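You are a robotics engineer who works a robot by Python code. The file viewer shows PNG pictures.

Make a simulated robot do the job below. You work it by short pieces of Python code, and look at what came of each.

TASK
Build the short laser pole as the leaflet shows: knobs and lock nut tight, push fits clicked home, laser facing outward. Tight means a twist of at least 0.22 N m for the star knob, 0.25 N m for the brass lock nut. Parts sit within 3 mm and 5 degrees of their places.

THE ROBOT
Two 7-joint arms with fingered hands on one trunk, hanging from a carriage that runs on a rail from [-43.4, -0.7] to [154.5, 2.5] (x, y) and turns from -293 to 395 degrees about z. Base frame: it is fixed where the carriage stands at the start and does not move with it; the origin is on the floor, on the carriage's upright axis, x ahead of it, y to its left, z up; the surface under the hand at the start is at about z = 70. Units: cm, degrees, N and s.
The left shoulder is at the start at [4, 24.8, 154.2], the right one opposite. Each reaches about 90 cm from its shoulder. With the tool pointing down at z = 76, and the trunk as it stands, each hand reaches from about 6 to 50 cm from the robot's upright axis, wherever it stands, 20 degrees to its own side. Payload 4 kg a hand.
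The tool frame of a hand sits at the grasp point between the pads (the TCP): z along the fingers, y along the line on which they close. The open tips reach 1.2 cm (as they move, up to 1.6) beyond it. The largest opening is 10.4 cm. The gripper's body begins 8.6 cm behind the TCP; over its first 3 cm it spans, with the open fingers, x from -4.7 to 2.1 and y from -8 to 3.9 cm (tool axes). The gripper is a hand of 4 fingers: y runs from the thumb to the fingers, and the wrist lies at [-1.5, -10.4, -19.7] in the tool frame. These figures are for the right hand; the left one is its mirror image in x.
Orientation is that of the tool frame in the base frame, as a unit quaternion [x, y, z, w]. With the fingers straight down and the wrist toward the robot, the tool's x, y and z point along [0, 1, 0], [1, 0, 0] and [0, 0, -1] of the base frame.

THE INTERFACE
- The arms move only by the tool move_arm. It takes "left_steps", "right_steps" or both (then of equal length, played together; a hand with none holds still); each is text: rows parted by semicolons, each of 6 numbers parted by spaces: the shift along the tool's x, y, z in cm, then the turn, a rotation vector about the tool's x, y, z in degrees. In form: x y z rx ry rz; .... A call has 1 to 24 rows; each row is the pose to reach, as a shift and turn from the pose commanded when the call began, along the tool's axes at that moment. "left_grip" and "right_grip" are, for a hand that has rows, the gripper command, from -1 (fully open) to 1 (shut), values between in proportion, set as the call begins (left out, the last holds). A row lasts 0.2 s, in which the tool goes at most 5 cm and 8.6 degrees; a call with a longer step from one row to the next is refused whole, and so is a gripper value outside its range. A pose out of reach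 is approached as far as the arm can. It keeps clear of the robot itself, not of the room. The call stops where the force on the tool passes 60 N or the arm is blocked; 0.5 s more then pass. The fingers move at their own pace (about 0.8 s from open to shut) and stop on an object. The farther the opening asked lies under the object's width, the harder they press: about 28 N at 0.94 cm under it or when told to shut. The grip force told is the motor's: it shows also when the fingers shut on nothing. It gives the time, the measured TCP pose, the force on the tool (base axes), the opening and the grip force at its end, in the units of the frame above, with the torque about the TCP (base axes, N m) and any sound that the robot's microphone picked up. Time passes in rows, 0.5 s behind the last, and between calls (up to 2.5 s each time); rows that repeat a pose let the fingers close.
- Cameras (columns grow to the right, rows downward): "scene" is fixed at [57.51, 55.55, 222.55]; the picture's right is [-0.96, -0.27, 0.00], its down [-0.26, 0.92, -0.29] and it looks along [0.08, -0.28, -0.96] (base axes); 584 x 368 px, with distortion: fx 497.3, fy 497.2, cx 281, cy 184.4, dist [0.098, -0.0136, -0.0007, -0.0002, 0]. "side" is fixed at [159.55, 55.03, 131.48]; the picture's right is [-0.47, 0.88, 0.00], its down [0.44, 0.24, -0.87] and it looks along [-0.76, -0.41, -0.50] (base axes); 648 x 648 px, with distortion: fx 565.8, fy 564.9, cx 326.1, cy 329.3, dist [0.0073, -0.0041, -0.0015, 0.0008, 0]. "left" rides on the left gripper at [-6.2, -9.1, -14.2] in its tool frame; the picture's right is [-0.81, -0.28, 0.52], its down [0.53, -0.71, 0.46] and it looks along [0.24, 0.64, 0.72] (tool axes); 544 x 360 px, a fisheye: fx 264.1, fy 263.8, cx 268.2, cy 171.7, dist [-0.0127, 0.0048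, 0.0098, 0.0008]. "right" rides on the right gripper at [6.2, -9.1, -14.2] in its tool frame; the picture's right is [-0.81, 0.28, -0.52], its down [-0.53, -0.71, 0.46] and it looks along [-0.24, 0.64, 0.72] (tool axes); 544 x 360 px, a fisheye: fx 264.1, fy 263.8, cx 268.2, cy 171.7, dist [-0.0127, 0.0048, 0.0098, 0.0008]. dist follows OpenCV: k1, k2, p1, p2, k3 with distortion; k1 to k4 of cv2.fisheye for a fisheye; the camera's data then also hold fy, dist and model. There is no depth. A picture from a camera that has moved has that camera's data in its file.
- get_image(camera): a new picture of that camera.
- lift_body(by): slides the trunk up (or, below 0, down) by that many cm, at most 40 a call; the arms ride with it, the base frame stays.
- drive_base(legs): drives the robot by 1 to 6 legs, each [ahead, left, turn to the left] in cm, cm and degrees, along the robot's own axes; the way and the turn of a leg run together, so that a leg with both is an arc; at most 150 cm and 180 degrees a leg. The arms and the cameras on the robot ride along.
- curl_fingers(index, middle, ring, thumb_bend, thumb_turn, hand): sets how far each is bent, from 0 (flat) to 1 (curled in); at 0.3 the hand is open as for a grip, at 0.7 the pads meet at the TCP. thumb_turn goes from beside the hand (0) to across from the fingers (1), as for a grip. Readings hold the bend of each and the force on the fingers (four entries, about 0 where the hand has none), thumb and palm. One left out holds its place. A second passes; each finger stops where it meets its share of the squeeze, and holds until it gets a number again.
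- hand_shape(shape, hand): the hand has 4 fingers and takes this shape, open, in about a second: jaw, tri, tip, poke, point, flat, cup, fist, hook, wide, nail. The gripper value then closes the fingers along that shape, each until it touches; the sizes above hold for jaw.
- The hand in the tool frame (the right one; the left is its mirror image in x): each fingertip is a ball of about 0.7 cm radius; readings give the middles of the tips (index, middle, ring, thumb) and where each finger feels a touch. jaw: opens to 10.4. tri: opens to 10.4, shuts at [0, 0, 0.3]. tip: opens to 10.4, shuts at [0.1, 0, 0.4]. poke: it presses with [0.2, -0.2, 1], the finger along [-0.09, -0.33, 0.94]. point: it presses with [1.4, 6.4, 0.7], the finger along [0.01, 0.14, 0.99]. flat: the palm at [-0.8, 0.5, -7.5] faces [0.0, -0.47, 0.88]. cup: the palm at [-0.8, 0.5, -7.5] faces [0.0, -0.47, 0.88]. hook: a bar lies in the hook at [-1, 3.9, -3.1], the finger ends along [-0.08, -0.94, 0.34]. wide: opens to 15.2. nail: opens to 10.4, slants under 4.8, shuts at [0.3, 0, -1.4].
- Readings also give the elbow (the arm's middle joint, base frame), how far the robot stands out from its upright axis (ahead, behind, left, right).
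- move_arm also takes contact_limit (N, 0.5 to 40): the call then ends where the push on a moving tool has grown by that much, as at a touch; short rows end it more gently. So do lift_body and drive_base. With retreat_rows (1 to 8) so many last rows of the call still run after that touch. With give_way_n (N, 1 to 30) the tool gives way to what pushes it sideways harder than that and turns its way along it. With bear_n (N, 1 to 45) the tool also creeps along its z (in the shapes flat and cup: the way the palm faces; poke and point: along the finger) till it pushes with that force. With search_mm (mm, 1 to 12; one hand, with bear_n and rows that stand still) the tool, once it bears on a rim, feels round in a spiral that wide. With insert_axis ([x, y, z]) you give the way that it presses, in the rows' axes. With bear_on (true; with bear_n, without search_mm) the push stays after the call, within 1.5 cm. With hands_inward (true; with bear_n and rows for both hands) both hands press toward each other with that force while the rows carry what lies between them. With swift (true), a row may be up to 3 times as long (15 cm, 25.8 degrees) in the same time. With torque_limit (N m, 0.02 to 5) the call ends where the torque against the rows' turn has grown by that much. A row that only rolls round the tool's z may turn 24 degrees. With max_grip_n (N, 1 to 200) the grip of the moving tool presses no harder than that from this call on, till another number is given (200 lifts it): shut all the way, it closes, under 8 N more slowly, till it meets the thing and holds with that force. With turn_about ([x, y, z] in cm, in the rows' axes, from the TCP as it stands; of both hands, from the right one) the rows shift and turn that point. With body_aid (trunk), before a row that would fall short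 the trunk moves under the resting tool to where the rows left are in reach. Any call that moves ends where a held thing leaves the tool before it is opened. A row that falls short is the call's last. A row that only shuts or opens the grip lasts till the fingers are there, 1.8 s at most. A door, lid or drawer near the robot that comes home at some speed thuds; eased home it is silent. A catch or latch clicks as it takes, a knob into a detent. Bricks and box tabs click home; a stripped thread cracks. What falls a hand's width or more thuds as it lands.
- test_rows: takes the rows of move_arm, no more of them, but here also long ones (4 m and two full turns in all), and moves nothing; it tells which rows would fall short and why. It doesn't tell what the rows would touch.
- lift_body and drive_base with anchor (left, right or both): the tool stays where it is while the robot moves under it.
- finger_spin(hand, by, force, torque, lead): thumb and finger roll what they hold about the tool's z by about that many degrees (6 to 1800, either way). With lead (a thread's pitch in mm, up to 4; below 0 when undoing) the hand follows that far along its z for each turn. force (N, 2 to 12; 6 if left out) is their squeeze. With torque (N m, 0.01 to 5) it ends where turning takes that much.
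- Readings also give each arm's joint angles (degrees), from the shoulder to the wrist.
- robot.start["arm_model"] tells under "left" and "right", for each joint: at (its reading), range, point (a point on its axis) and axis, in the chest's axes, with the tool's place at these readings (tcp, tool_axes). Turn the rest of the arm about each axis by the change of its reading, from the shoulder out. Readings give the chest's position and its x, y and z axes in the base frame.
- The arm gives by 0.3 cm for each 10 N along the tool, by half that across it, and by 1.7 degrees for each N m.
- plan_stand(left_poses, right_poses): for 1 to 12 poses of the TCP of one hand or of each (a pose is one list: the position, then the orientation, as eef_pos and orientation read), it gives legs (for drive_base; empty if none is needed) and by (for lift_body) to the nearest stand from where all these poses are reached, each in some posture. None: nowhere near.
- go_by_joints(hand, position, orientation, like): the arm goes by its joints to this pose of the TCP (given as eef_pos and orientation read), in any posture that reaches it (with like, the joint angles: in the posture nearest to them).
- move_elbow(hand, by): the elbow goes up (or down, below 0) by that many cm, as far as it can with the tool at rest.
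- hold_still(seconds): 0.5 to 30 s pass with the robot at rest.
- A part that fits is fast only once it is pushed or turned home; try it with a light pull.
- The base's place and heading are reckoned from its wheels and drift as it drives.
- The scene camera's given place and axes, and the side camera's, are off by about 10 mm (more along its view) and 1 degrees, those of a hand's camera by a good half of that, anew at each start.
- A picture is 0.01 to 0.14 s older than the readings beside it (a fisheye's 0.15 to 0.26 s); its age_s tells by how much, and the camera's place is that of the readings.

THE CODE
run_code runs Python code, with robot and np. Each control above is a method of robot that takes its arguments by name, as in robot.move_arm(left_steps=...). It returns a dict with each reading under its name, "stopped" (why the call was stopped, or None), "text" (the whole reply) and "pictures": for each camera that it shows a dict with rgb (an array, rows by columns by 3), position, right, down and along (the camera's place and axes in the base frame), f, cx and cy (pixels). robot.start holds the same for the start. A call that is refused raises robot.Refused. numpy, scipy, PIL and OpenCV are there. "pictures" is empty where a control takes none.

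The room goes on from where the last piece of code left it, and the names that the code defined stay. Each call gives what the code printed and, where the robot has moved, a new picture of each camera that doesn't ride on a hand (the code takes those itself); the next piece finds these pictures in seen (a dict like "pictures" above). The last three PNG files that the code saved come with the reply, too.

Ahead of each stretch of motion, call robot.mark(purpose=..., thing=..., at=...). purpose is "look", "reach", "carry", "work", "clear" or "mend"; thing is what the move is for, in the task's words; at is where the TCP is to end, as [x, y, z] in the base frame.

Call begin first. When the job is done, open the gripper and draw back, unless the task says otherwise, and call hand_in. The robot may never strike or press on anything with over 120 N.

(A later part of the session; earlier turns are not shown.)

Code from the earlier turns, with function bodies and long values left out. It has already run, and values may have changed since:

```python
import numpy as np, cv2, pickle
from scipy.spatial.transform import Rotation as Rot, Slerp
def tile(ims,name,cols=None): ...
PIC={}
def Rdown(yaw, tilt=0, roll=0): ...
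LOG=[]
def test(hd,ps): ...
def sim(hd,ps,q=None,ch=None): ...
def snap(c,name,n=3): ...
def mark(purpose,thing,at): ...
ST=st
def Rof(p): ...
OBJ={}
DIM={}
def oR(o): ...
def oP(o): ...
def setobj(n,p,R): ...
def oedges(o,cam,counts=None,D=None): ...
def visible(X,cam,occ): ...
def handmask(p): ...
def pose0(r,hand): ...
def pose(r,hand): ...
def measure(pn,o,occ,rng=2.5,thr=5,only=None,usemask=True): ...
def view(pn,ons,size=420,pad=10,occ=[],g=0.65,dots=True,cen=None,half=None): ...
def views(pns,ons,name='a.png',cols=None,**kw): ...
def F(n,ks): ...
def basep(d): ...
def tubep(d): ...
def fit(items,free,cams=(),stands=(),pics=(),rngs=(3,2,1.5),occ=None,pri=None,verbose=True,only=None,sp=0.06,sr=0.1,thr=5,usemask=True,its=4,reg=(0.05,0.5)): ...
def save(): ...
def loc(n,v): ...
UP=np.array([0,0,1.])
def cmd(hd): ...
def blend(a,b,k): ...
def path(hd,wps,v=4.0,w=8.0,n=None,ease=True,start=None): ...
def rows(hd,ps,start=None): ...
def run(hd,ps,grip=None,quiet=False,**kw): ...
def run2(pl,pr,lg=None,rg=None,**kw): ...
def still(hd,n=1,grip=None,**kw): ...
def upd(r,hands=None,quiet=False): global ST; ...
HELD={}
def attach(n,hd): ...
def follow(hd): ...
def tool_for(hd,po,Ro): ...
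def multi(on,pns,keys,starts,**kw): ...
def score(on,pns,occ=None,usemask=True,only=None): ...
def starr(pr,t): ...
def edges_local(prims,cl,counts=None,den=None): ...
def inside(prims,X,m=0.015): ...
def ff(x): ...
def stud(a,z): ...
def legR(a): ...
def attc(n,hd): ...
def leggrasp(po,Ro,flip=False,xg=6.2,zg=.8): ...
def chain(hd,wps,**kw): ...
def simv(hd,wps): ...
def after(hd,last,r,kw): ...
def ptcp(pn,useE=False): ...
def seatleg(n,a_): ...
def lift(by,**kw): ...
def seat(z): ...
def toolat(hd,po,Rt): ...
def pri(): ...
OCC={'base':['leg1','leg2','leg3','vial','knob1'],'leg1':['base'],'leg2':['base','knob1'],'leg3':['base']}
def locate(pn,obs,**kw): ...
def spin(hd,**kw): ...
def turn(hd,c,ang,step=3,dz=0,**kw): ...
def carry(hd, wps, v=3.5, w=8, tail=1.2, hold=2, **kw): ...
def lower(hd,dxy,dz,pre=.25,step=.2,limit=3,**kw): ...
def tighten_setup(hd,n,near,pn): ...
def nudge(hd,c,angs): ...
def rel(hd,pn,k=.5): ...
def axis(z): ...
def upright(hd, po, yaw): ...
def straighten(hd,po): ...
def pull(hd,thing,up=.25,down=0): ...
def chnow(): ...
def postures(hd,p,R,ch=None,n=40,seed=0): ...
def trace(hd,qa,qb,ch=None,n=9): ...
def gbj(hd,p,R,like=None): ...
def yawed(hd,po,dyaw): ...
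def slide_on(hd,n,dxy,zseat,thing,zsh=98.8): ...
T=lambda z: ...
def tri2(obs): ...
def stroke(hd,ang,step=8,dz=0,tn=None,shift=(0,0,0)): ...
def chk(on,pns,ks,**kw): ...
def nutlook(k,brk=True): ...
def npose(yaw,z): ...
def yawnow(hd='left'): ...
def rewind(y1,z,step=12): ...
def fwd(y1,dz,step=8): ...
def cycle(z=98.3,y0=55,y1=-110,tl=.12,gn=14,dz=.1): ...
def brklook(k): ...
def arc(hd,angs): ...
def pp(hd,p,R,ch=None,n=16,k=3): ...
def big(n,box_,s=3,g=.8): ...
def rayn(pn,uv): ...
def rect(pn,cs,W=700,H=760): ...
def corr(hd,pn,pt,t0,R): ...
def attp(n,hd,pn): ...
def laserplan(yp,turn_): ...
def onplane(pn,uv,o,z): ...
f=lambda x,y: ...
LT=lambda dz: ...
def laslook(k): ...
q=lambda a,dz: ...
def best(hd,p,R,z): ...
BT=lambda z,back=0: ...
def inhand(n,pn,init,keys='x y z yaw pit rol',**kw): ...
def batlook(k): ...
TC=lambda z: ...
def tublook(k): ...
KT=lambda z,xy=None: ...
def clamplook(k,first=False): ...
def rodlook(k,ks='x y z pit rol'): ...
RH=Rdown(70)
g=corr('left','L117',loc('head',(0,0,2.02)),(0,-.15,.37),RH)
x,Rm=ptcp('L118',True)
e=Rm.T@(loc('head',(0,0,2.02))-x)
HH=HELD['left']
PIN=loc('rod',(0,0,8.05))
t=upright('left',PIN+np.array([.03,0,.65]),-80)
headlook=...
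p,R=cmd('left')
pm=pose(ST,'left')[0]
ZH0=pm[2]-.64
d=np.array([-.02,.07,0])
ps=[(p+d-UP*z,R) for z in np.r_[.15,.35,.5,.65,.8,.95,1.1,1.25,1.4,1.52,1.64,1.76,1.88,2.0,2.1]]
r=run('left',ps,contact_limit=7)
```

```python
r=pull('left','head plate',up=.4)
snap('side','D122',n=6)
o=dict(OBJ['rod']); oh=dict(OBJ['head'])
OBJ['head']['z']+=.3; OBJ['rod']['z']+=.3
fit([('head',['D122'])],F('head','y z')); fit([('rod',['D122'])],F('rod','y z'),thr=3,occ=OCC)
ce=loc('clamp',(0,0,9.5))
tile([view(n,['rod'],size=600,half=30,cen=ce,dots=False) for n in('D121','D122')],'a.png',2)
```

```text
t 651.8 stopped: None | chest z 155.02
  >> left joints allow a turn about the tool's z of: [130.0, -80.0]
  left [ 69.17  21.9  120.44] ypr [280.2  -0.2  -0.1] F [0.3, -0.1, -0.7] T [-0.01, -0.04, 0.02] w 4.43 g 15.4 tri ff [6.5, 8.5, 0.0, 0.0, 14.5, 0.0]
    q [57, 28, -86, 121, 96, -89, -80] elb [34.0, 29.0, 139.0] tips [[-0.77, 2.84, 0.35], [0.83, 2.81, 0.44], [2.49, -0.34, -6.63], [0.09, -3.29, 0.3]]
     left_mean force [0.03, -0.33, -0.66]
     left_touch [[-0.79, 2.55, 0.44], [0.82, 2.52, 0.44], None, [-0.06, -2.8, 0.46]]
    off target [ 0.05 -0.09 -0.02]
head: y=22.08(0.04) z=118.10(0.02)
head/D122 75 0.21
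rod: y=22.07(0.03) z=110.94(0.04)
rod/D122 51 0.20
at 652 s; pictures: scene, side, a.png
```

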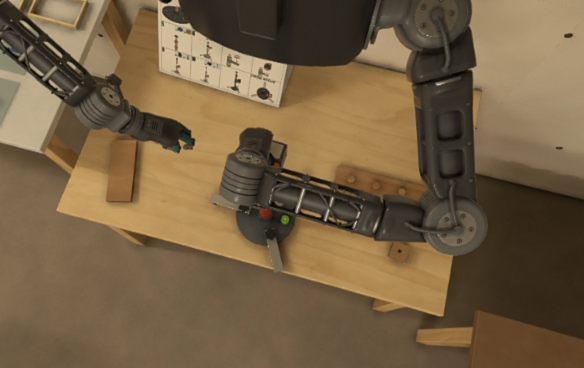

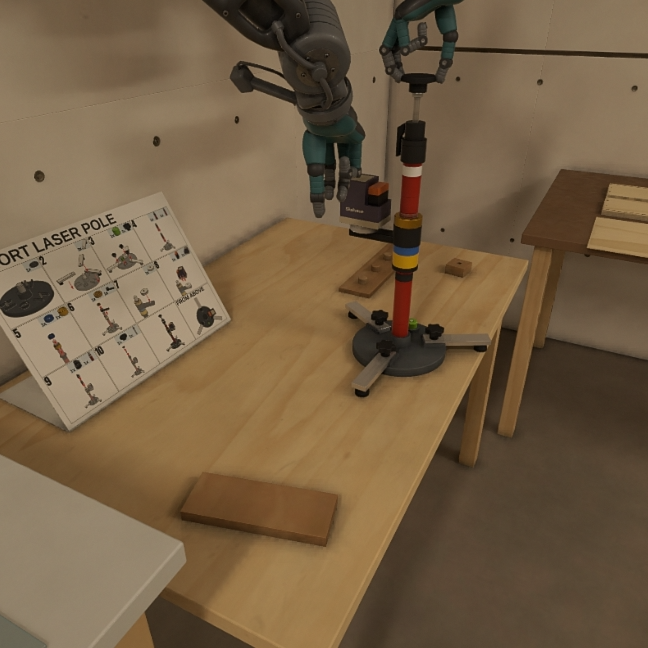

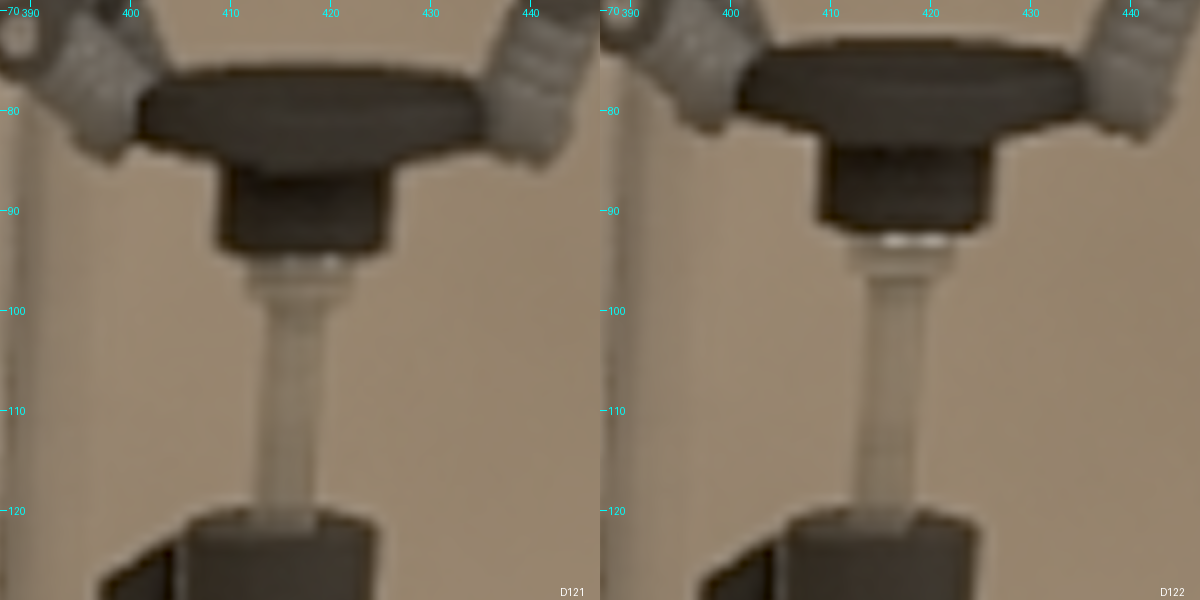

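```python
print([(l['t'],[x for x in l['text'].split('\n') if 'heard' in x]) for l in LOG if 'heard' in l['text']])
p,R=cmd('left'); mark('work','rod',p-UP*.4)
ps=[(p+UP*z,R) for z in (.4,1.0,1.7,2.3,2.65,2.65)]; test('left',ps)
r=run('left',ps,contact_limit=5)
for c_,n in [('left','L'),('side','D')]: snap(c_,n+'123',n=6)
x,Rm=ptcp('L123',True); setobj('head',x+Rm@HH[1],Rm@HH[2]); OBJ['rod'].update(x=OBJ['head']['x'],y=OBJ['head']['y'],z=OBJ['head']['z']-7.1,pit=0,rol=0)
locate('L123',['laser','batt','clamp','brk'])
fit([('head',['L123','D123'])],F('head','x y z pit rol')); OBJ['rod'].update(x=OBJ['head']['x'],y=OBJ['head']['y'],z=OBJ['head']['z']-7.1)
fit([('clamp',['L123','D123'])],F('clamp','x y z'),occ=OCC,rngs=(2,1.3))
fit([('rod',['L123','D123'])],F('rod','x y z pit rol'),thr=3,occ=OCC)
print('foot-hole',loc('rod',(0,0,DIM['rod']['z0']))-loc('clamp',(0,0,DIM['clamp']['h'])))
ce=loc('clamp',(0,0,8))
tile([view('L123',['rod','clamp'],size=600,occ=['rod','head'],half=40,cen=ce),view('L123',['rod'],size=600,half=40,cen=ce,dots=False),view('D123',['rod','clamp','head'],size=600,half=50,cen=ce+UP*2,occ=['head'])],'a.png',3)
```

```text
[(86.3, ['heard: snap']), (350.5, ['heard: snap']), (363.7, ['heard: snap']), (532.0, ['heard: snap']), (549.2, ['heard: snap']), (567.7, ['heard: snap']), (590.1, ['heard: snap']), (603.1, ['heard: snap']), (650.9, ['heard: snap'])]
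test: every row is in reach
left fingertips at the last pose, as now bent (base frame): [[68.7, 19.1, 122.6], [70.3, 19.3, 122.6], [71.4, 22.8, 129.6], [68.5, 25.2, 122.7]]
t 653.6 stopped: None | chest z 155.02
  >> left joints allow a turn about the tool's z of: [130.0, -70.0]
  left [ 69.11  21.96 123.07] ypr [280.2  -0.2  -0.2] F [-0.7, -0.1, -0.6] T [0.03, -0.02, -0.03] w 4.36 g 15.3 tri ff [5.6, 8.3, 0.0, 0.0, 14.3, 0.0]
    q [58, 27, -83, 123, 98, -90, -77] elb [34.0, 30.0, 139.0] tips [[-0.99, 2.84, 0.38], [0.88, 2.83, 0.4], [2.49, -0.34, -6.63], [-0.14, -3.21, 0.29]]
     left_touch [[-0.83, 2.5, 0.5], [0.9, 2.52, 0.39], None, [-0.04, -2.77, 0.39]]
    off target [-0.03  0.01 -0.03]

L123 [-0.07 -0.09  0.02 -0.07 -0.01 -0.03] laser/L123 365 0.38 | batt/L123 84 0.33 | clamp/L123 272 0.48 | brk/L123 104 0.36
head: x=69.11(0.03) y=22.11(0.03) z=120.69(0.02) pit=-0.27(0.52) rol=0.50(0.69)
head/L123 35 0.17 | head/D123 78 0.30
clamp: x=69.00(0.01) y=22.08(0.01) z=107.40(0.02)
clamp/L123 272 0.50 | clamp/D123 239 0.30
rod: x=69.28(0.04) y=22.15(0.03) z=113.61(0.04) pit=1.00(0.67) rol=0.38(0.83)
rod/L123 58 0.27 | rod/D123 65 0.15
foot-hole [0.28 0.06 0.52]
at 654 s; pictures: scene, side, a.png
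```

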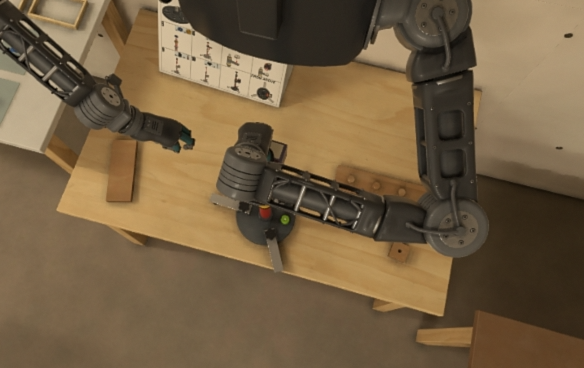

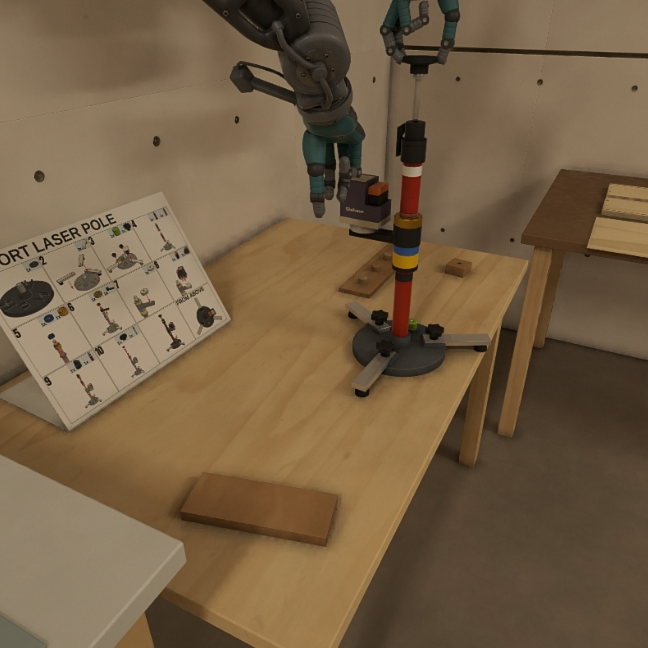

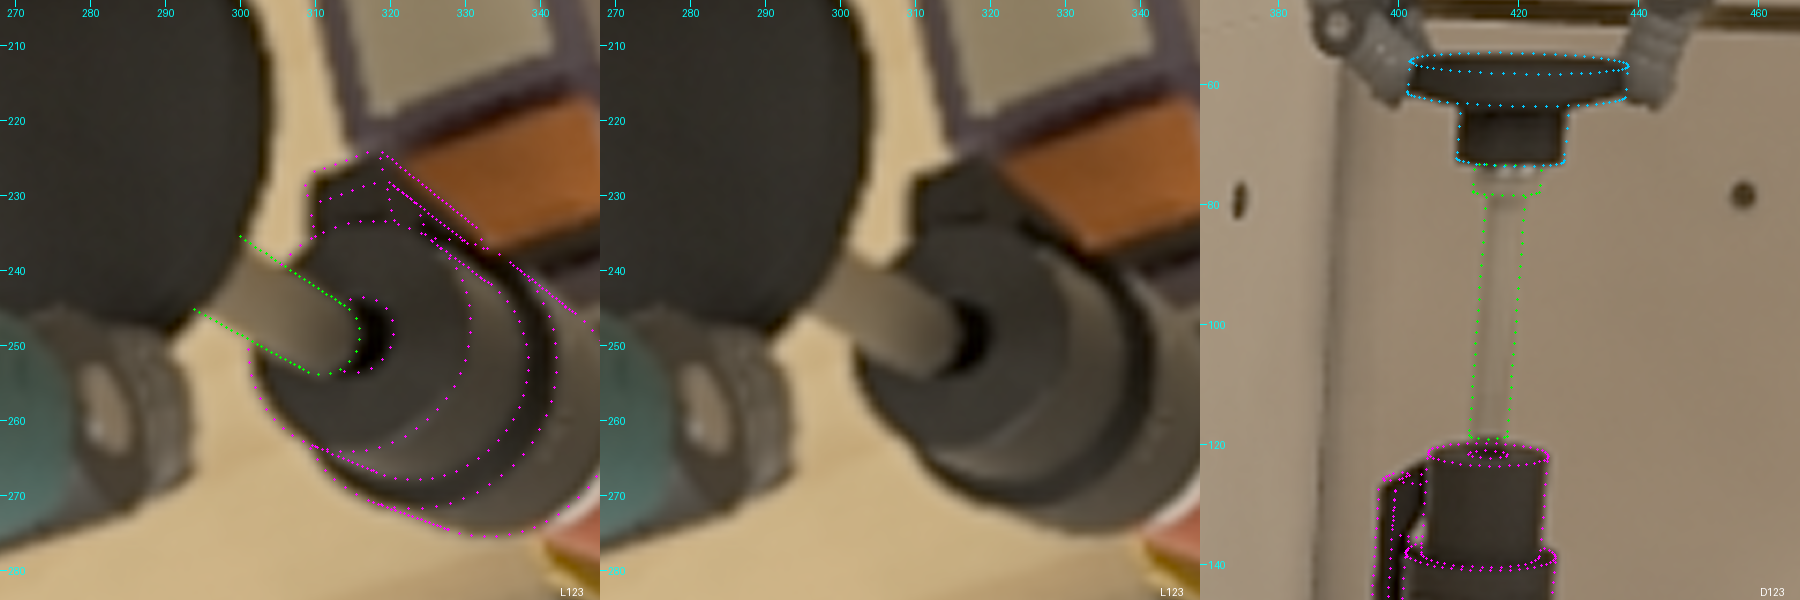

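```python
p,R=cmd('left'); t=p+np.array([-.25,-.05,-.2])
r=run('left',[((p+t)/2,R),(t,R),(t,R)])
def rod2look(k):
    for c_,n in [('left','L'),('side','D')]: snap(c_,n+str(k),n=6)
    locate('L%d'%k,['laser','batt','clamp','brk'])
    x,Rm=ptcp('L%d'%k,True)
    for n in('head','rod'): setobj(n,x+Rm@IH[n][0],Rm@IH[n][1])
    fit([('head',['L%d'%k,'D%d'%k])],F('head','x y z'))
    fit([('clamp',['L%d'%k,'D%d'%k])],F('clamp','x y z'),occ=OCC,rngs=(2,1.3))
    fit([('rod',['L%d'%k,'D%d'%k])],F('rod','x y z'),thr=3,occ=OCC,rngs=(2,1.3))
    print('foot-hole',loc('rod',(0,0,DIM['rod']['z0']))-loc('clamp',(0,0,DIM['clamp']['h'])))
    ce=loc('clamp',(0,0,7))
    tile([view('L%d'%k,['rod','clamp'],size=600,occ=['rod','head','clamp'],half=30,cen=ce),view('L%d'%k,['rod'],size=600,half=30,cen=ce,dots=False),view('D%d'%k,['rod','clamp','head'],size=600,half=50,cen=ce+UP*2,occ=['head','clamp'])],'a.png',3)
x,Rm=ptcp('L123',True); OBJ['rod'].update(pit=-1,rol=.3); IH={n:(Rm.T@(oP(OBJ[n])-x),Rm.T@oR(OBJ[n])) for n in('head','rod')}
rod2look(124)
```

```text
t 654.3 stopped: None | chest z 155.02
  >> left joints allow a turn about the tool's z of: [130.0, -70.0]
  left [ 68.88  21.96 122.9 ] ypr [280.1  -0.1  -0.1] F [-0.2, -0.8, -1.3] T [-0.01, 0.03, 0.0] w 4.36 g 16.0 tri ff [5.6, 8.3, 0.0, 0.0, 14.3, 0.1]
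    q [58, 28, -84, 123, 98, -90, -77] elb [34.0, 30.0, 140.0] tips [[-0.99, 2.84, 0.38], [0.88, 2.83, 0.4], [2.49, -0.34, -6.63], [-0.14, -3.21, 0.29]]
     left_touch [[-0.78, 2.46, 0.5], [0.91, 2.51, 0.37], None, [-0.02, -2.77, 0.49]]
    off target [0.   0.05 0.01]

L124 [ 0.01  0.02  0.07  0.   -0.03 -0.04] laser/L124 356 0.38 | batt/L124 84 0.38 | clamp/L124 274 0.45 | brk/L124 105 0.34
head: x=68.99(0.01) y=22.04(0.02) z=120.59(0.02)
head/L124 34 0.16 | head/D124 76 0.28
clamp: x=68.99(0.01) y=22.08(0.01) z=107.40(0.01)
clamp/L124 278 0.48 | clamp/D124 239 0.28
rod: x=69.14(0.02) y=22.05(0.02) z=113.48(0.03)
rod/L124 55 0.17 | rod/D124 76 0.19
foot-hole [ 0.15 -0.03  0.4 ]
at 654 s; pictures: scene, side, a.png
```

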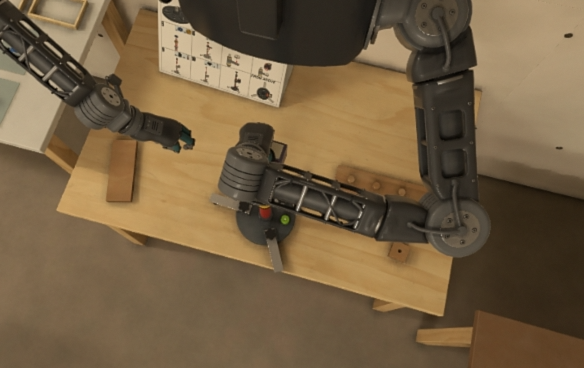

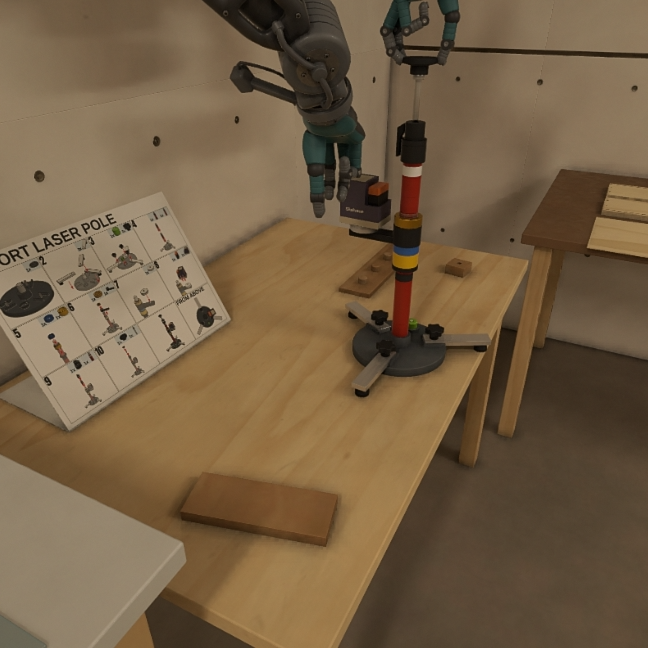

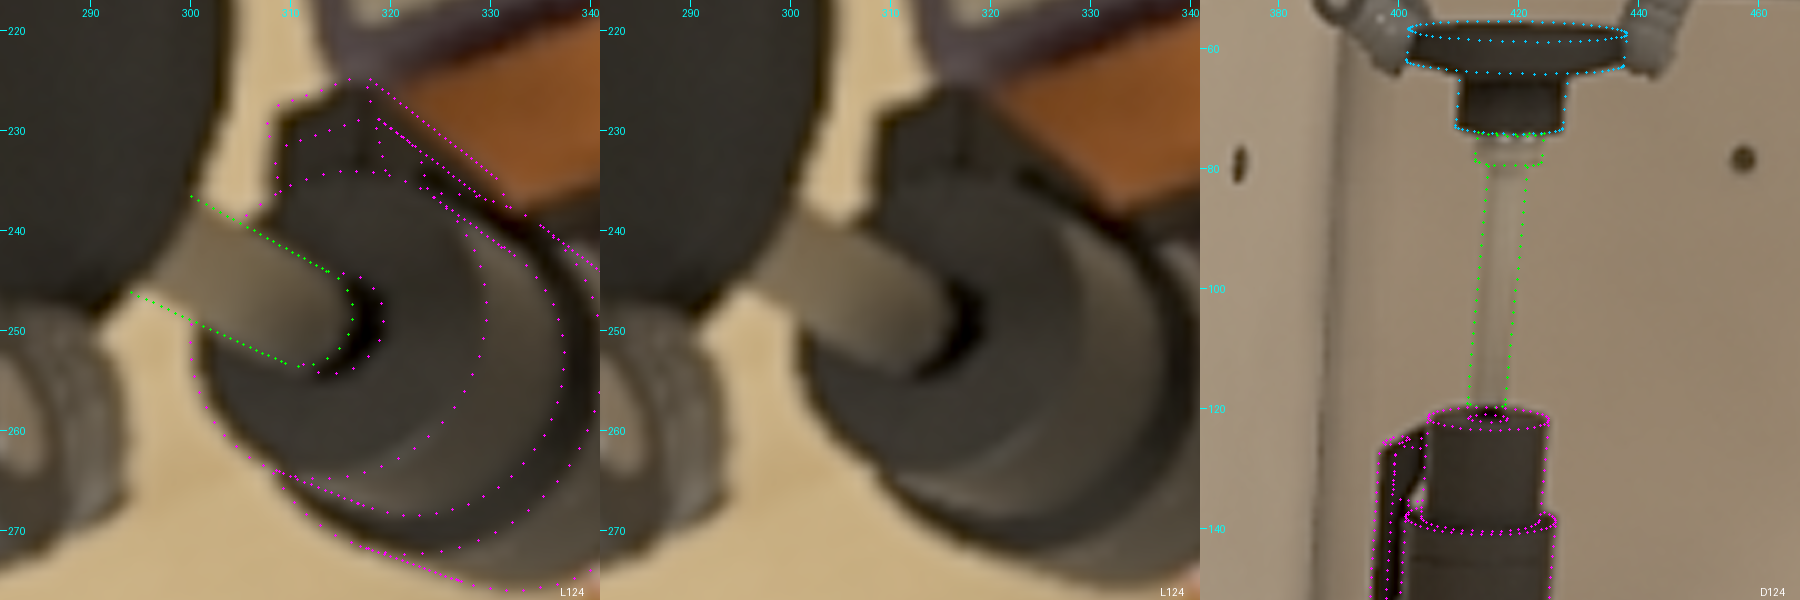

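```python
p,R=cmd('left'); pm=pose(ST,'left')[0]; ZR1=pm[2]-.4
R1=Rot.from_rotvec([.15,.7,0],degrees=True).as_matrix()@R; d=np.array([-.04,0,0])
ps=[(p+d,R1),(p+d-UP*.1,R1)]+[(p+d-UP*z,R1) for z in np.r_[.22,.35,.48,.62,.8,1.0,1.25,1.5,1.8,2.1,2.35,2.55,2.75,2.9,3.05,3.2,3.35]]
r=run('left',ps,contact_limit=4)
print('depth',ZR1-pose(r,'left')[0][2])
rod2look(125)
```

```text
t 658.4 stopped: stopped in row 18 (left hand): the force on the tool changed by as much as was asked; the commanded pose now lies on the row's line, as far along as the tool got | chest z 155.02
  >> left joints allow a turn about the tool's z of: [130.0, -80.0] | stopped in row 18 (left hand): the force on the tool changed by as much as was asked; the commanded pose now lies on the row's line, as far along as the tool got
  left [ 68.87  21.93 120.09] ypr [280.1  -0.6  -0.2] F [-0.8, 0.3, 0.7] T [0.01, 0.05, 0.0] w 4.37 g 15.8 tri ff [6.8, 8.3, 0.0, 0.0, 15.4, 0.0]
    q [56, 28, -86, 121, 95, -89, -80] elb [33.0, 29.0, 138.0] tips [[-0.91, 2.76, 0.39], [0.88, 2.81, 0.31], [2.49, -0.34, -6.63], [0.06, -3.32, 0.28]]
     left_touch [[-0.66, 2.48, 0.49], [0.87, 2.46, 0.32], None, [-0.04, -2.81, 0.38]]
    off target [0.03 0.   0.55]
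depth 2.4099999999999966

L125 [-0.03  0.02  0.02 -0.03 -0.03 -0.03] laser/L125 355 0.33 | batt/L125 92 0.41 | clamp/L125 249 0.43 | brk/L125 108 0.34
head: x=68.86(0.02) y=22.07(0.03) z=117.73(0.02)
head/L125 31 0.31 | head/D125 80 0.14
clamp: x=68.99(0.01) y=22.08(0.01) z=107.40(0.02)
clamp/L125 243 0.43 | clamp/D125 225 0.29
rod: x=68.91(0.05) y=22.03(0.03) z=110.90(0.06)
rod/L125 14 0.14 | rod/D125 40 0.15
foot-hole [-0.08 -0.04 -2.19]
at 658 s; pictures: scene, side, a.png
```

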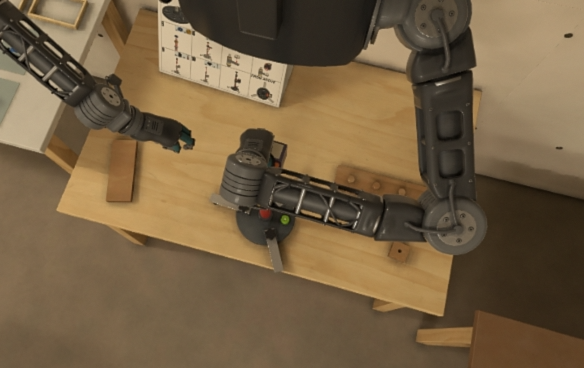

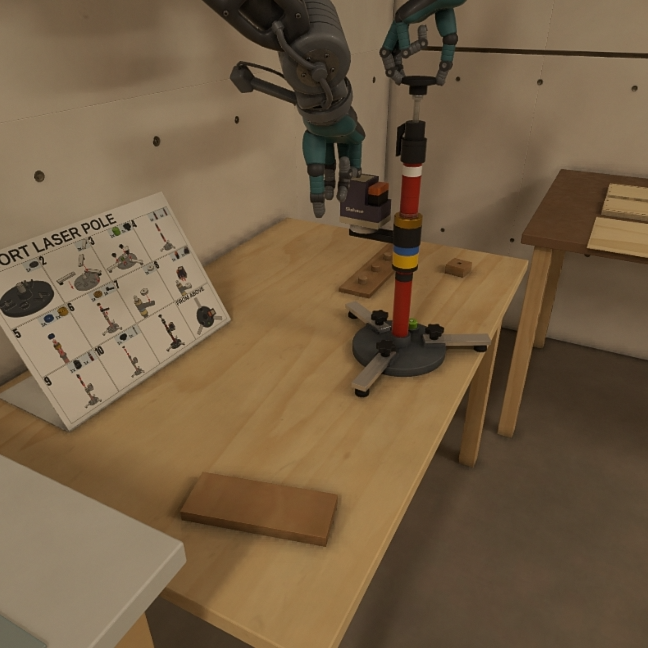

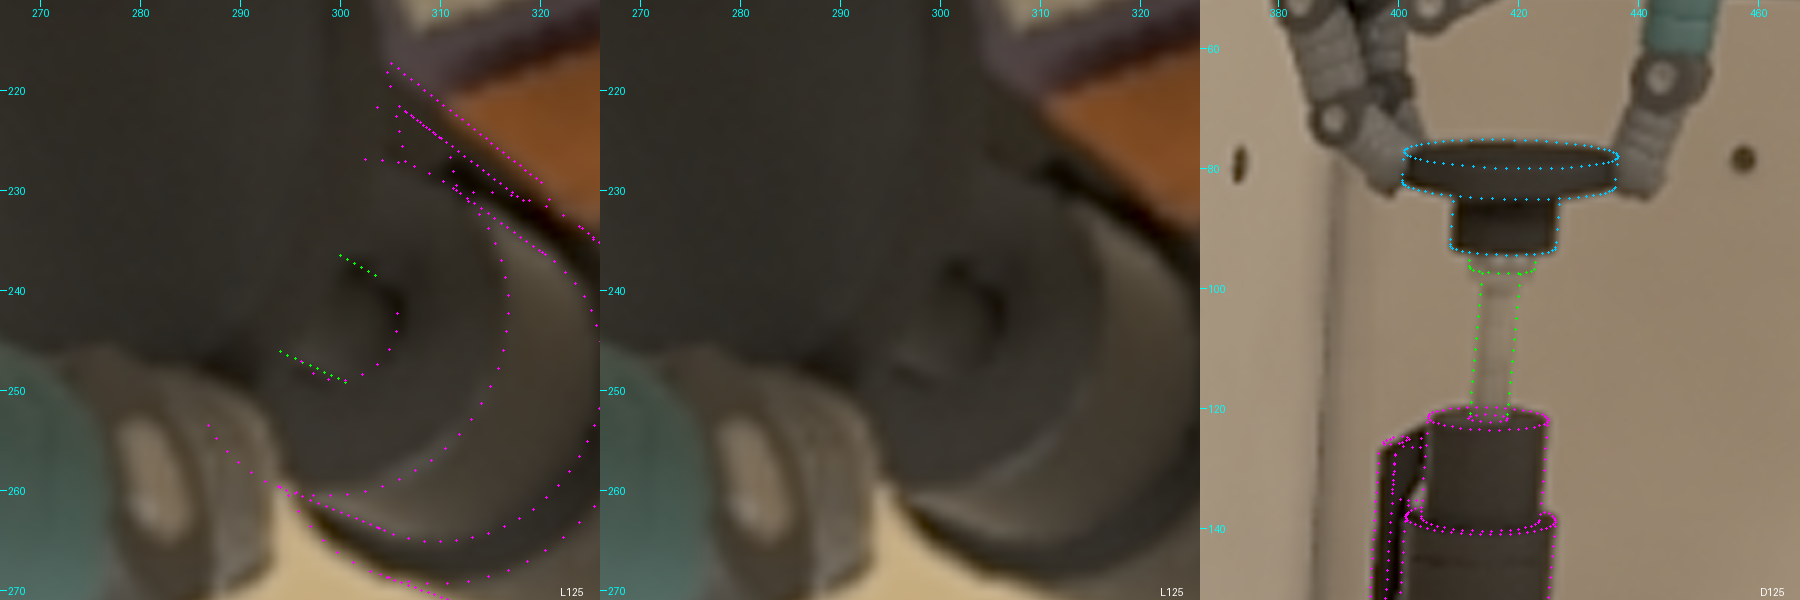

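```python
p,R=cmd('left'); d=np.array([.1,0,0])
r=run('left',[(p+d,R)]*2+[(p+d-UP*z,R) for z in np.arange(.12,.9,.11)],contact_limit=18,grip=1,max_grip_n=26)
rod2look(126)
```

```text
t 661.1 stopped: stopped in row 10 (left hand): the force on the tool changed by as much as was asked; the commanded pose now lies on the row's line, as far along as the tool got | chest z 155.0
  >> left joints allow a turn about the tool's z of: [130.0, -80.0] | stopped in row 10 (left hand): the force on the tool changed by as much as was asked; the commanded pose now lies on the row's line, as far along as the tool got
  left [ 68.94  21.9  120.22] ypr [280.1  -0.6  -0.1] F [-0.1, -0.2, 3.3] T [0.04, 0.03, -0.01] w 3.93 g 25.6 tri ff [12.0, 13.7, 0.0, 0.1, 25.8, 0.1]
    q [56, 27, -86, 121, 95, -89, -79] elb [34.0, 29.0, 139.0] tips [[-0.91, 2.76, 0.39], [0.93, 2.82, 0.4], [2.49, -0.34, -6.63], [0.04, -3.24, 0.42]]
     left_touch [[-0.67, 2.47, 0.52], [0.86, 2.54, 0.41], None, [-0.01, -2.78, 0.37]]
    off target [-0.03 -0.03  1.02]

L126 [-0.11  0.07  0.02  0.03  0.01 -0.07] laser/L126 386 0.36 | batt/L126 94 0.40 | clamp/L126 245 0.49 | brk/L126 108 0.38
head: x=69.06(0.02) y=22.06(0.03) z=117.73(0.02)
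head/L126 29 0.16 | head/D126 75 0.19
clamp: x=69.01(0.01) y=22.08(0.01) z=107.40(0.02)
clamp/L126 251 0.44 | clamp/D126 222 0.31
rod: x=69.06(0.06) y=22.02(0.03) z=110.76(0.10)
rod/L126 14 0.29 | rod/D126 40 0.17
foot-hole [ 0.05 -0.05 -2.33]
at 661 s; pictures: scene, side, a.png
```

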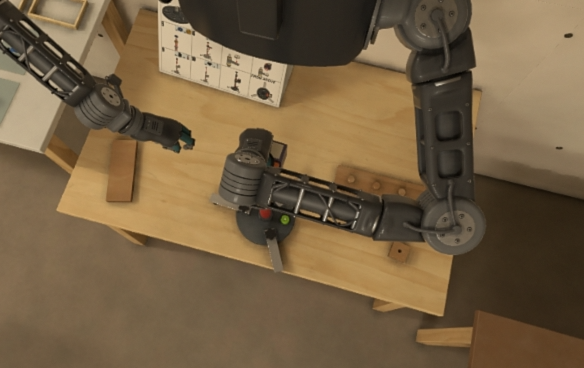

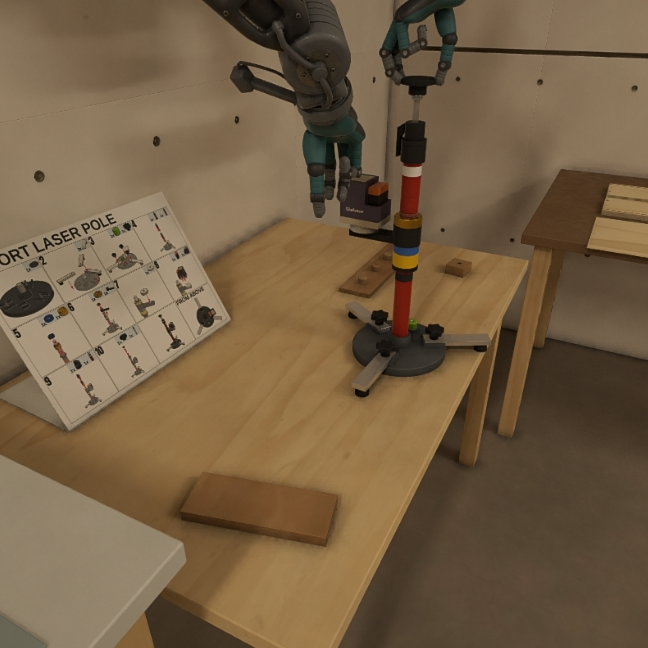

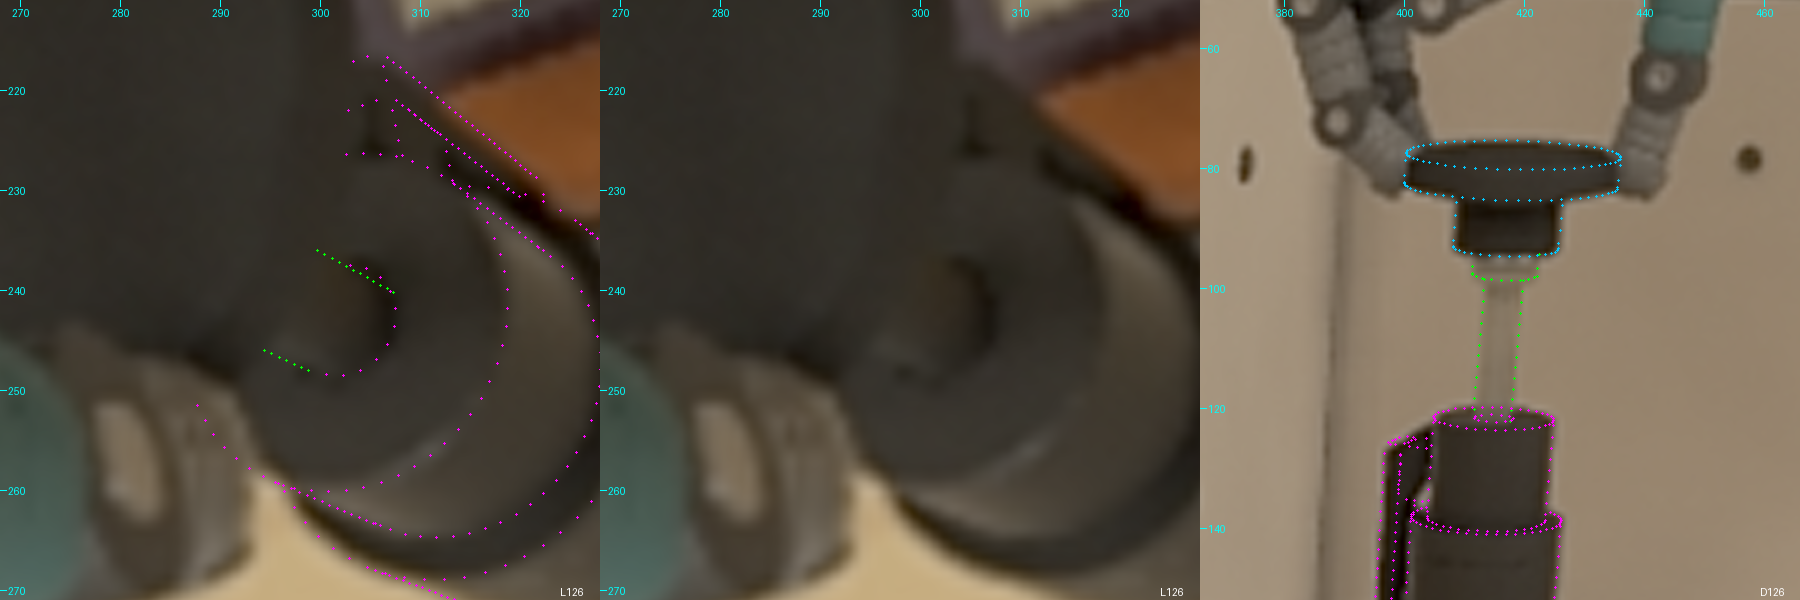

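```python
HELD.pop('left',None); p,R=cmd('left')
wl=[(p+UP*2.6,R),(np.array([61,24.5,122.3]),Rdown(-74)),(np.array([47,26,112.]),Rdown(-55))]
ps=[(p,R)]*3+path('left',wl,n=14); test('left',ps); print([x_[0].round(1).tolist() for x_ in ps[2:9]])
mark('clear','head plate',wl[-1][0])
r=run('left',ps,grip=-.6)
r=upd(robot.hold_still(seconds=3))
for c_,n in [('left','L'),('right','R'),('side','D'),('scene','S')]: snap(c_,n+'127',n=6)
P=['D127','S127']
OBJ['head'].update(x=69,y=22.07,z=117.73,pit=0,rol=0); OBJ['rod'].update(x=69,y=22.07,z=110.62,pit=0,rol=0)
for n,ks in [('base','x y yaw'),('leg1','x y z yaw'),('leg2','x y z yaw'),('leg3','x y z yaw'),('vial','x y z'),('knob1','x y z'),('knob2','x y z'),('knob3','x y z'),('tubeA','x y'),('yellow','x y z'),('blue','x y z'),('brk','x y z yaw pit'),('nut','x y z'),('disc','x y z'),('laser','x y z yaw pit'),('batt','x y z'),('tubeC','x y z'),('clamp','x y z yaw'),('head','x y z pit rol')]:
    try:
        o=chk(n,P,ks,verbose=False); print(n,' '.join('%s=%.2f(was %.2f)'%(k,o[k],OBJ[n][k]) for k in ks.split()))
    except Exception as ex: print(n,ex)
big('D127',(320,60,510,410),4,.7).save('a.png'); big('S127',(200,120,330,285),7,.7).save('b.png'); big('L127',(0,0,544,360),2,.8).save('c.png'); save()
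```

```text
test: every row is in reach
left fingertips at the last pose, as now bent (base frame): [[47.8, 23.2, 111.3], [49.3, 24.3, 111.3], [48.8, 27.8, 118.3], [45.1, 28.7, 111.4]]
[[68.9, 21.9, 120.2], [68.9, 21.9, 121.6], [68.2, 22.2, 122.8], [66.1, 23.0, 122.7], [64.0, 23.7, 122.5], [61.8, 24.3, 122.4], [59.6, 24.7, 122.1]]
t 666.3 stopped: None | chest z 155.05
  >> left joints allow a turn about the tool's z of: [140.0, -70.0]
  left [ 46.8   26.06 111.77] ypr [304.9  -0.   -0.1] F [0.2, 0.7, -0.2] T [-0.02, -0.03, -0.01] w 8.26 g 0.0 tri ff [0.0, 0.1, 0.0, 0.0, 0.0, 0.1]
    q [45, 68, -81, 120, 97, -75, -103] elb [17.0, 14.0, 145.0] tips [[-0.77, 4.79, 0.43], [0.87, 4.91, 0.42], [2.5, -0.77, -5.47], [0.04, -4.91, 0.24]]
    off target [-0.2   0.06 -0.23]
t 669.3 stopped: None | chest z 155.05
  left [ 46.82  26.04 111.79] ypr [304.8   0.1  -0.1] F [-0.2, 0.2, 0.1] T [0.04, 0.02, 0.01] w 8.26 g 0.0 tri ff [0.0, 0.0, 0.1, 0.0, 0.1, 0.1]
    q [45, 68, -81, 120, 97, -75, -103] elb [17.0, 14.0, 145.0] tips [[-0.77, 4.79, 0.43], [0.87, 4.91, 0.42], [2.5, -0.77, -5.47], [0.04, -4.91, 0.24]]
     left_mean force [-0.07, -0.12, 0.02]
  right [ 93.17  18.89 107.18] ypr [190.1   0.2  -0.1] F [-0.2, -1.0, -0.6] T [-0.03, -0.03, 0.01] w 5.56 g 0.0 tri ff [0.0, 0.0, 0.0, 0.1, 0.1, 0.0]
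    q [37, 83, -97, 132, 78, -28, -63] elb [128.0, 11.0, 149.0] tips [[0.85, 3.4, 0.36], [-0.97, 3.39, 0.41], [-2.6, -0.63, -5.43], [-0.03, -3.46, 0.3]]
     right_mean force [0.13, -0.22, -0.05]
base x=68.97(was 68.98) y=22.17(was 22.20) yaw=-0.85(was -0.76)
leg1 x=75.82(was 75.81) y=22.09(was 22.04) z=71.92(was 71.87) yaw=-1.81(was -0.71)
leg2 x=65.68(was 65.68) y=28.18(was 28.17) z=71.83(was 71.86) yaw=119.97(was 120.98)
leg3 x=65.65(was 65.58) y=16.46(was 16.39) z=71.91(was 71.87) yaw=-121.73(was -121.20)
vial x=62.79(was 62.77) y=22.32(was 22.29) z=71.84(was 71.86)
knob1 x=65.57(was 65.62) y=28.09(was 28.10) z=72.85(was 72.89)
knob2 x=65.48(was 65.47) y=16.37(was 16.38) z=72.97(was 72.96)
knob3 x=75.75(was 75.80) y=22.06(was 22.09) z=72.88(was 72.96)
tubeA x=69.12(was 68.98) y=22.22(was 22.20)
yellow x=69.05(was 69.00) y=22.13(was 22.19) z=88.91(was 88.88)
blue x=69.27(was 69.02) y=22.26(was 22.19) z=91.50(was 91.41)
brk x=69.02(was 69.03) y=22.11(was 22.15) z=92.93(was 92.92) yaw=-89.88(was -90.30) pit=0.14(was 0.16)
nut x=69.04(was 69.03) y=22.13(was 22.19) z=96.48(was 96.45)
disc x=69.13(was 69.00) y=13.99(was 13.98) z=94.28(was 94.22)
laser x=69.02(was 68.97) y=12.62(was 12.60) z=95.56(was 95.53) yaw=-92.05(was -91.90) pit=0.38(was 0.50)
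batt x=68.98(was 69.05) y=16.28(was 16.28) z=97.45(was 97.47)
tubeC x=68.85(was 68.98) y=22.08(was 22.13) z=98.71(was 98.90)
clamp x=68.95(was 69.01) y=22.05(was 22.08) z=107.39(was 107.40) yaw=-96.50(was -91.60)
head x=68.93(was 69.00) y=22.00(was 22.07) z=117.73(was 117.73) pit=-0.67(was 0.00) rol=-0.41(was 0.00)
at 669 s; pictures: scene, side, a.png, b.png, c.png
```

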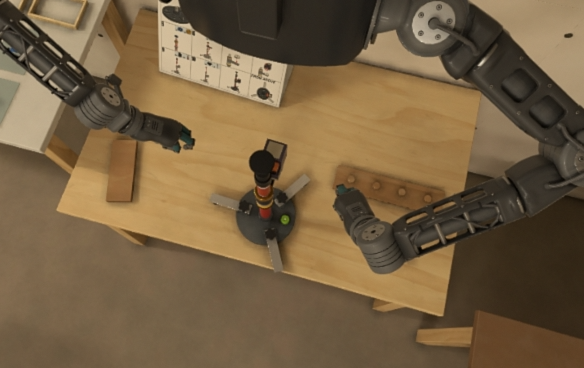

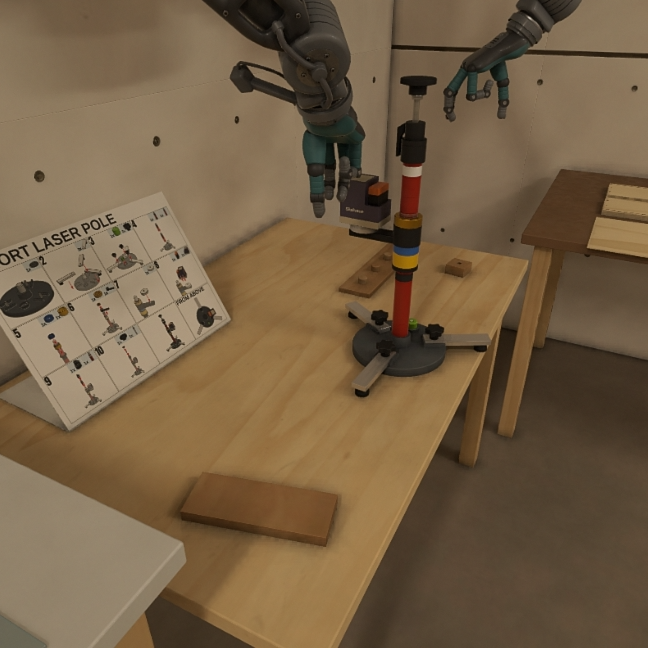

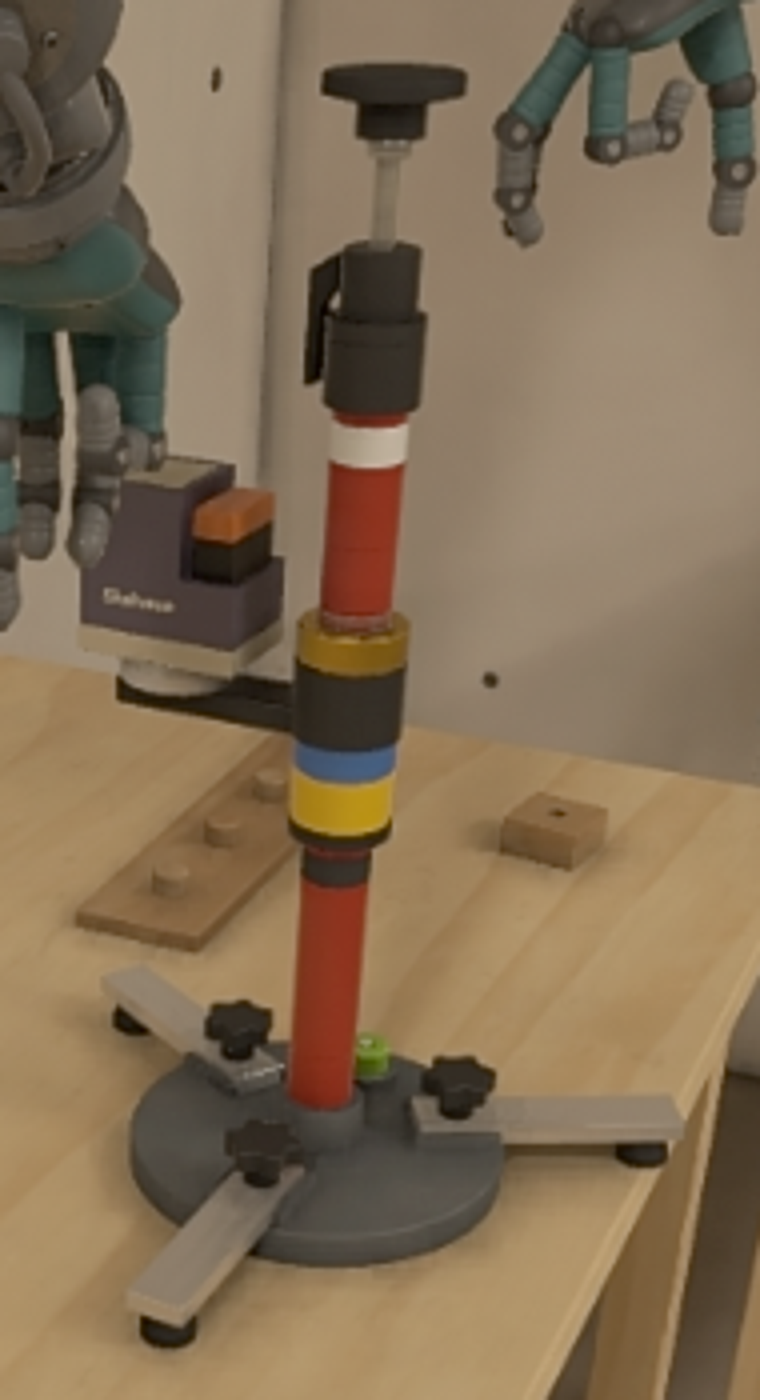

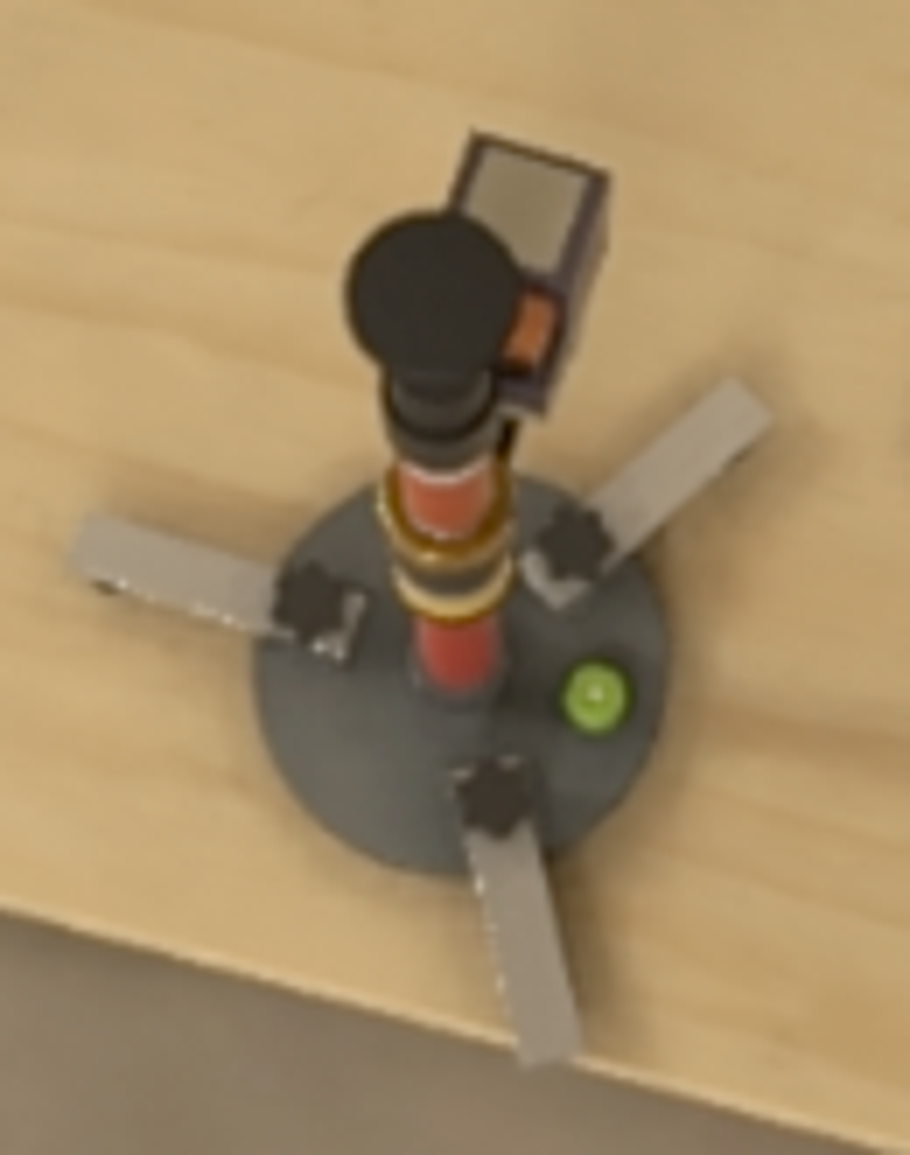

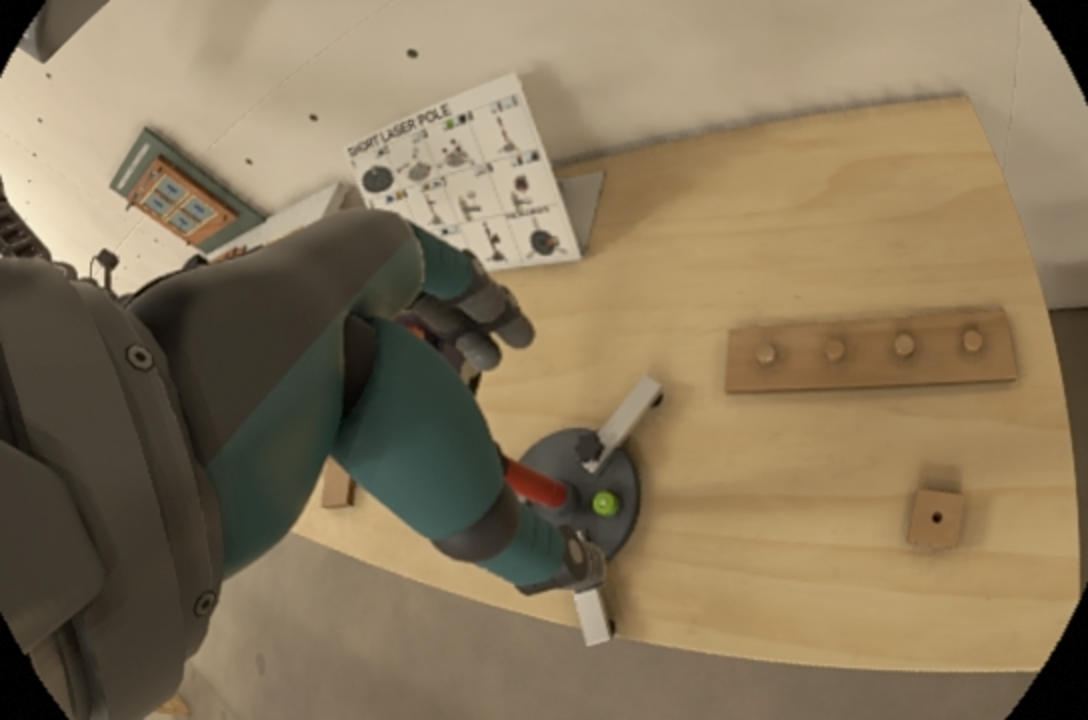

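```python
o=dict(OBJ['clamp']); occ={'clamp':[]}
for pns in (['L112','D112'],['L115','D115'],['L123','D123'],['L124','D124'],['R107','D107'],['D127'],['D108']):
    OBJ['clamp'].update(o); fit([('clamp',pns)],F('clamp','x y yaw' if len(pns)>1 else 'y yaw'),occ=occ,rngs=(3,2,1.3))
OBJ['clamp'].update(o)
tile([view('L124',['clamp'],size=600,half=25,cen=loc('clamp',(2,0,5)),g=.45),view('D127',['clamp'],size=600,g=.45),view('D108',['clamp'],size=600,g=.45)],'a.png',3)
```

```text
clamp: x=68.95(0.01) y=22.07(0.01) yaw=-88.54(0.53)
clamp/L112 280 0.38 | clamp/D112 245 0.29
clamp: x=69.02(0.01) y=22.05(0.01) yaw=-89.68(0.56)
clamp/L115 281 0.45 | clamp/D115 250 0.35
clamp: x=68.98(0.01) y=22.08(0.01) yaw=-89.26(0.56)
clamp/L123 278 0.38 | clamp/D123 249 0.31
clamp: x=68.96(0.01) y=22.08(0.01) yaw=-88.94(0.55)
clamp/L124 276 0.33 | clamp/D124 242 0.31
clamp: x=68.88(0.01) y=22.15(0.01) yaw=-91.72(0.75)
clamp/R107 213 0.22 | clamp/D107 188 0.28
clamp: y=22.09(0.02) yaw=-95.22(2.51)
clamp/D127 233 0.25
clamp: y=22.10(0.02) yaw=-95.09(2.53)
clamp/D108 240 0.24
at 669 s; pictures: a.png
```

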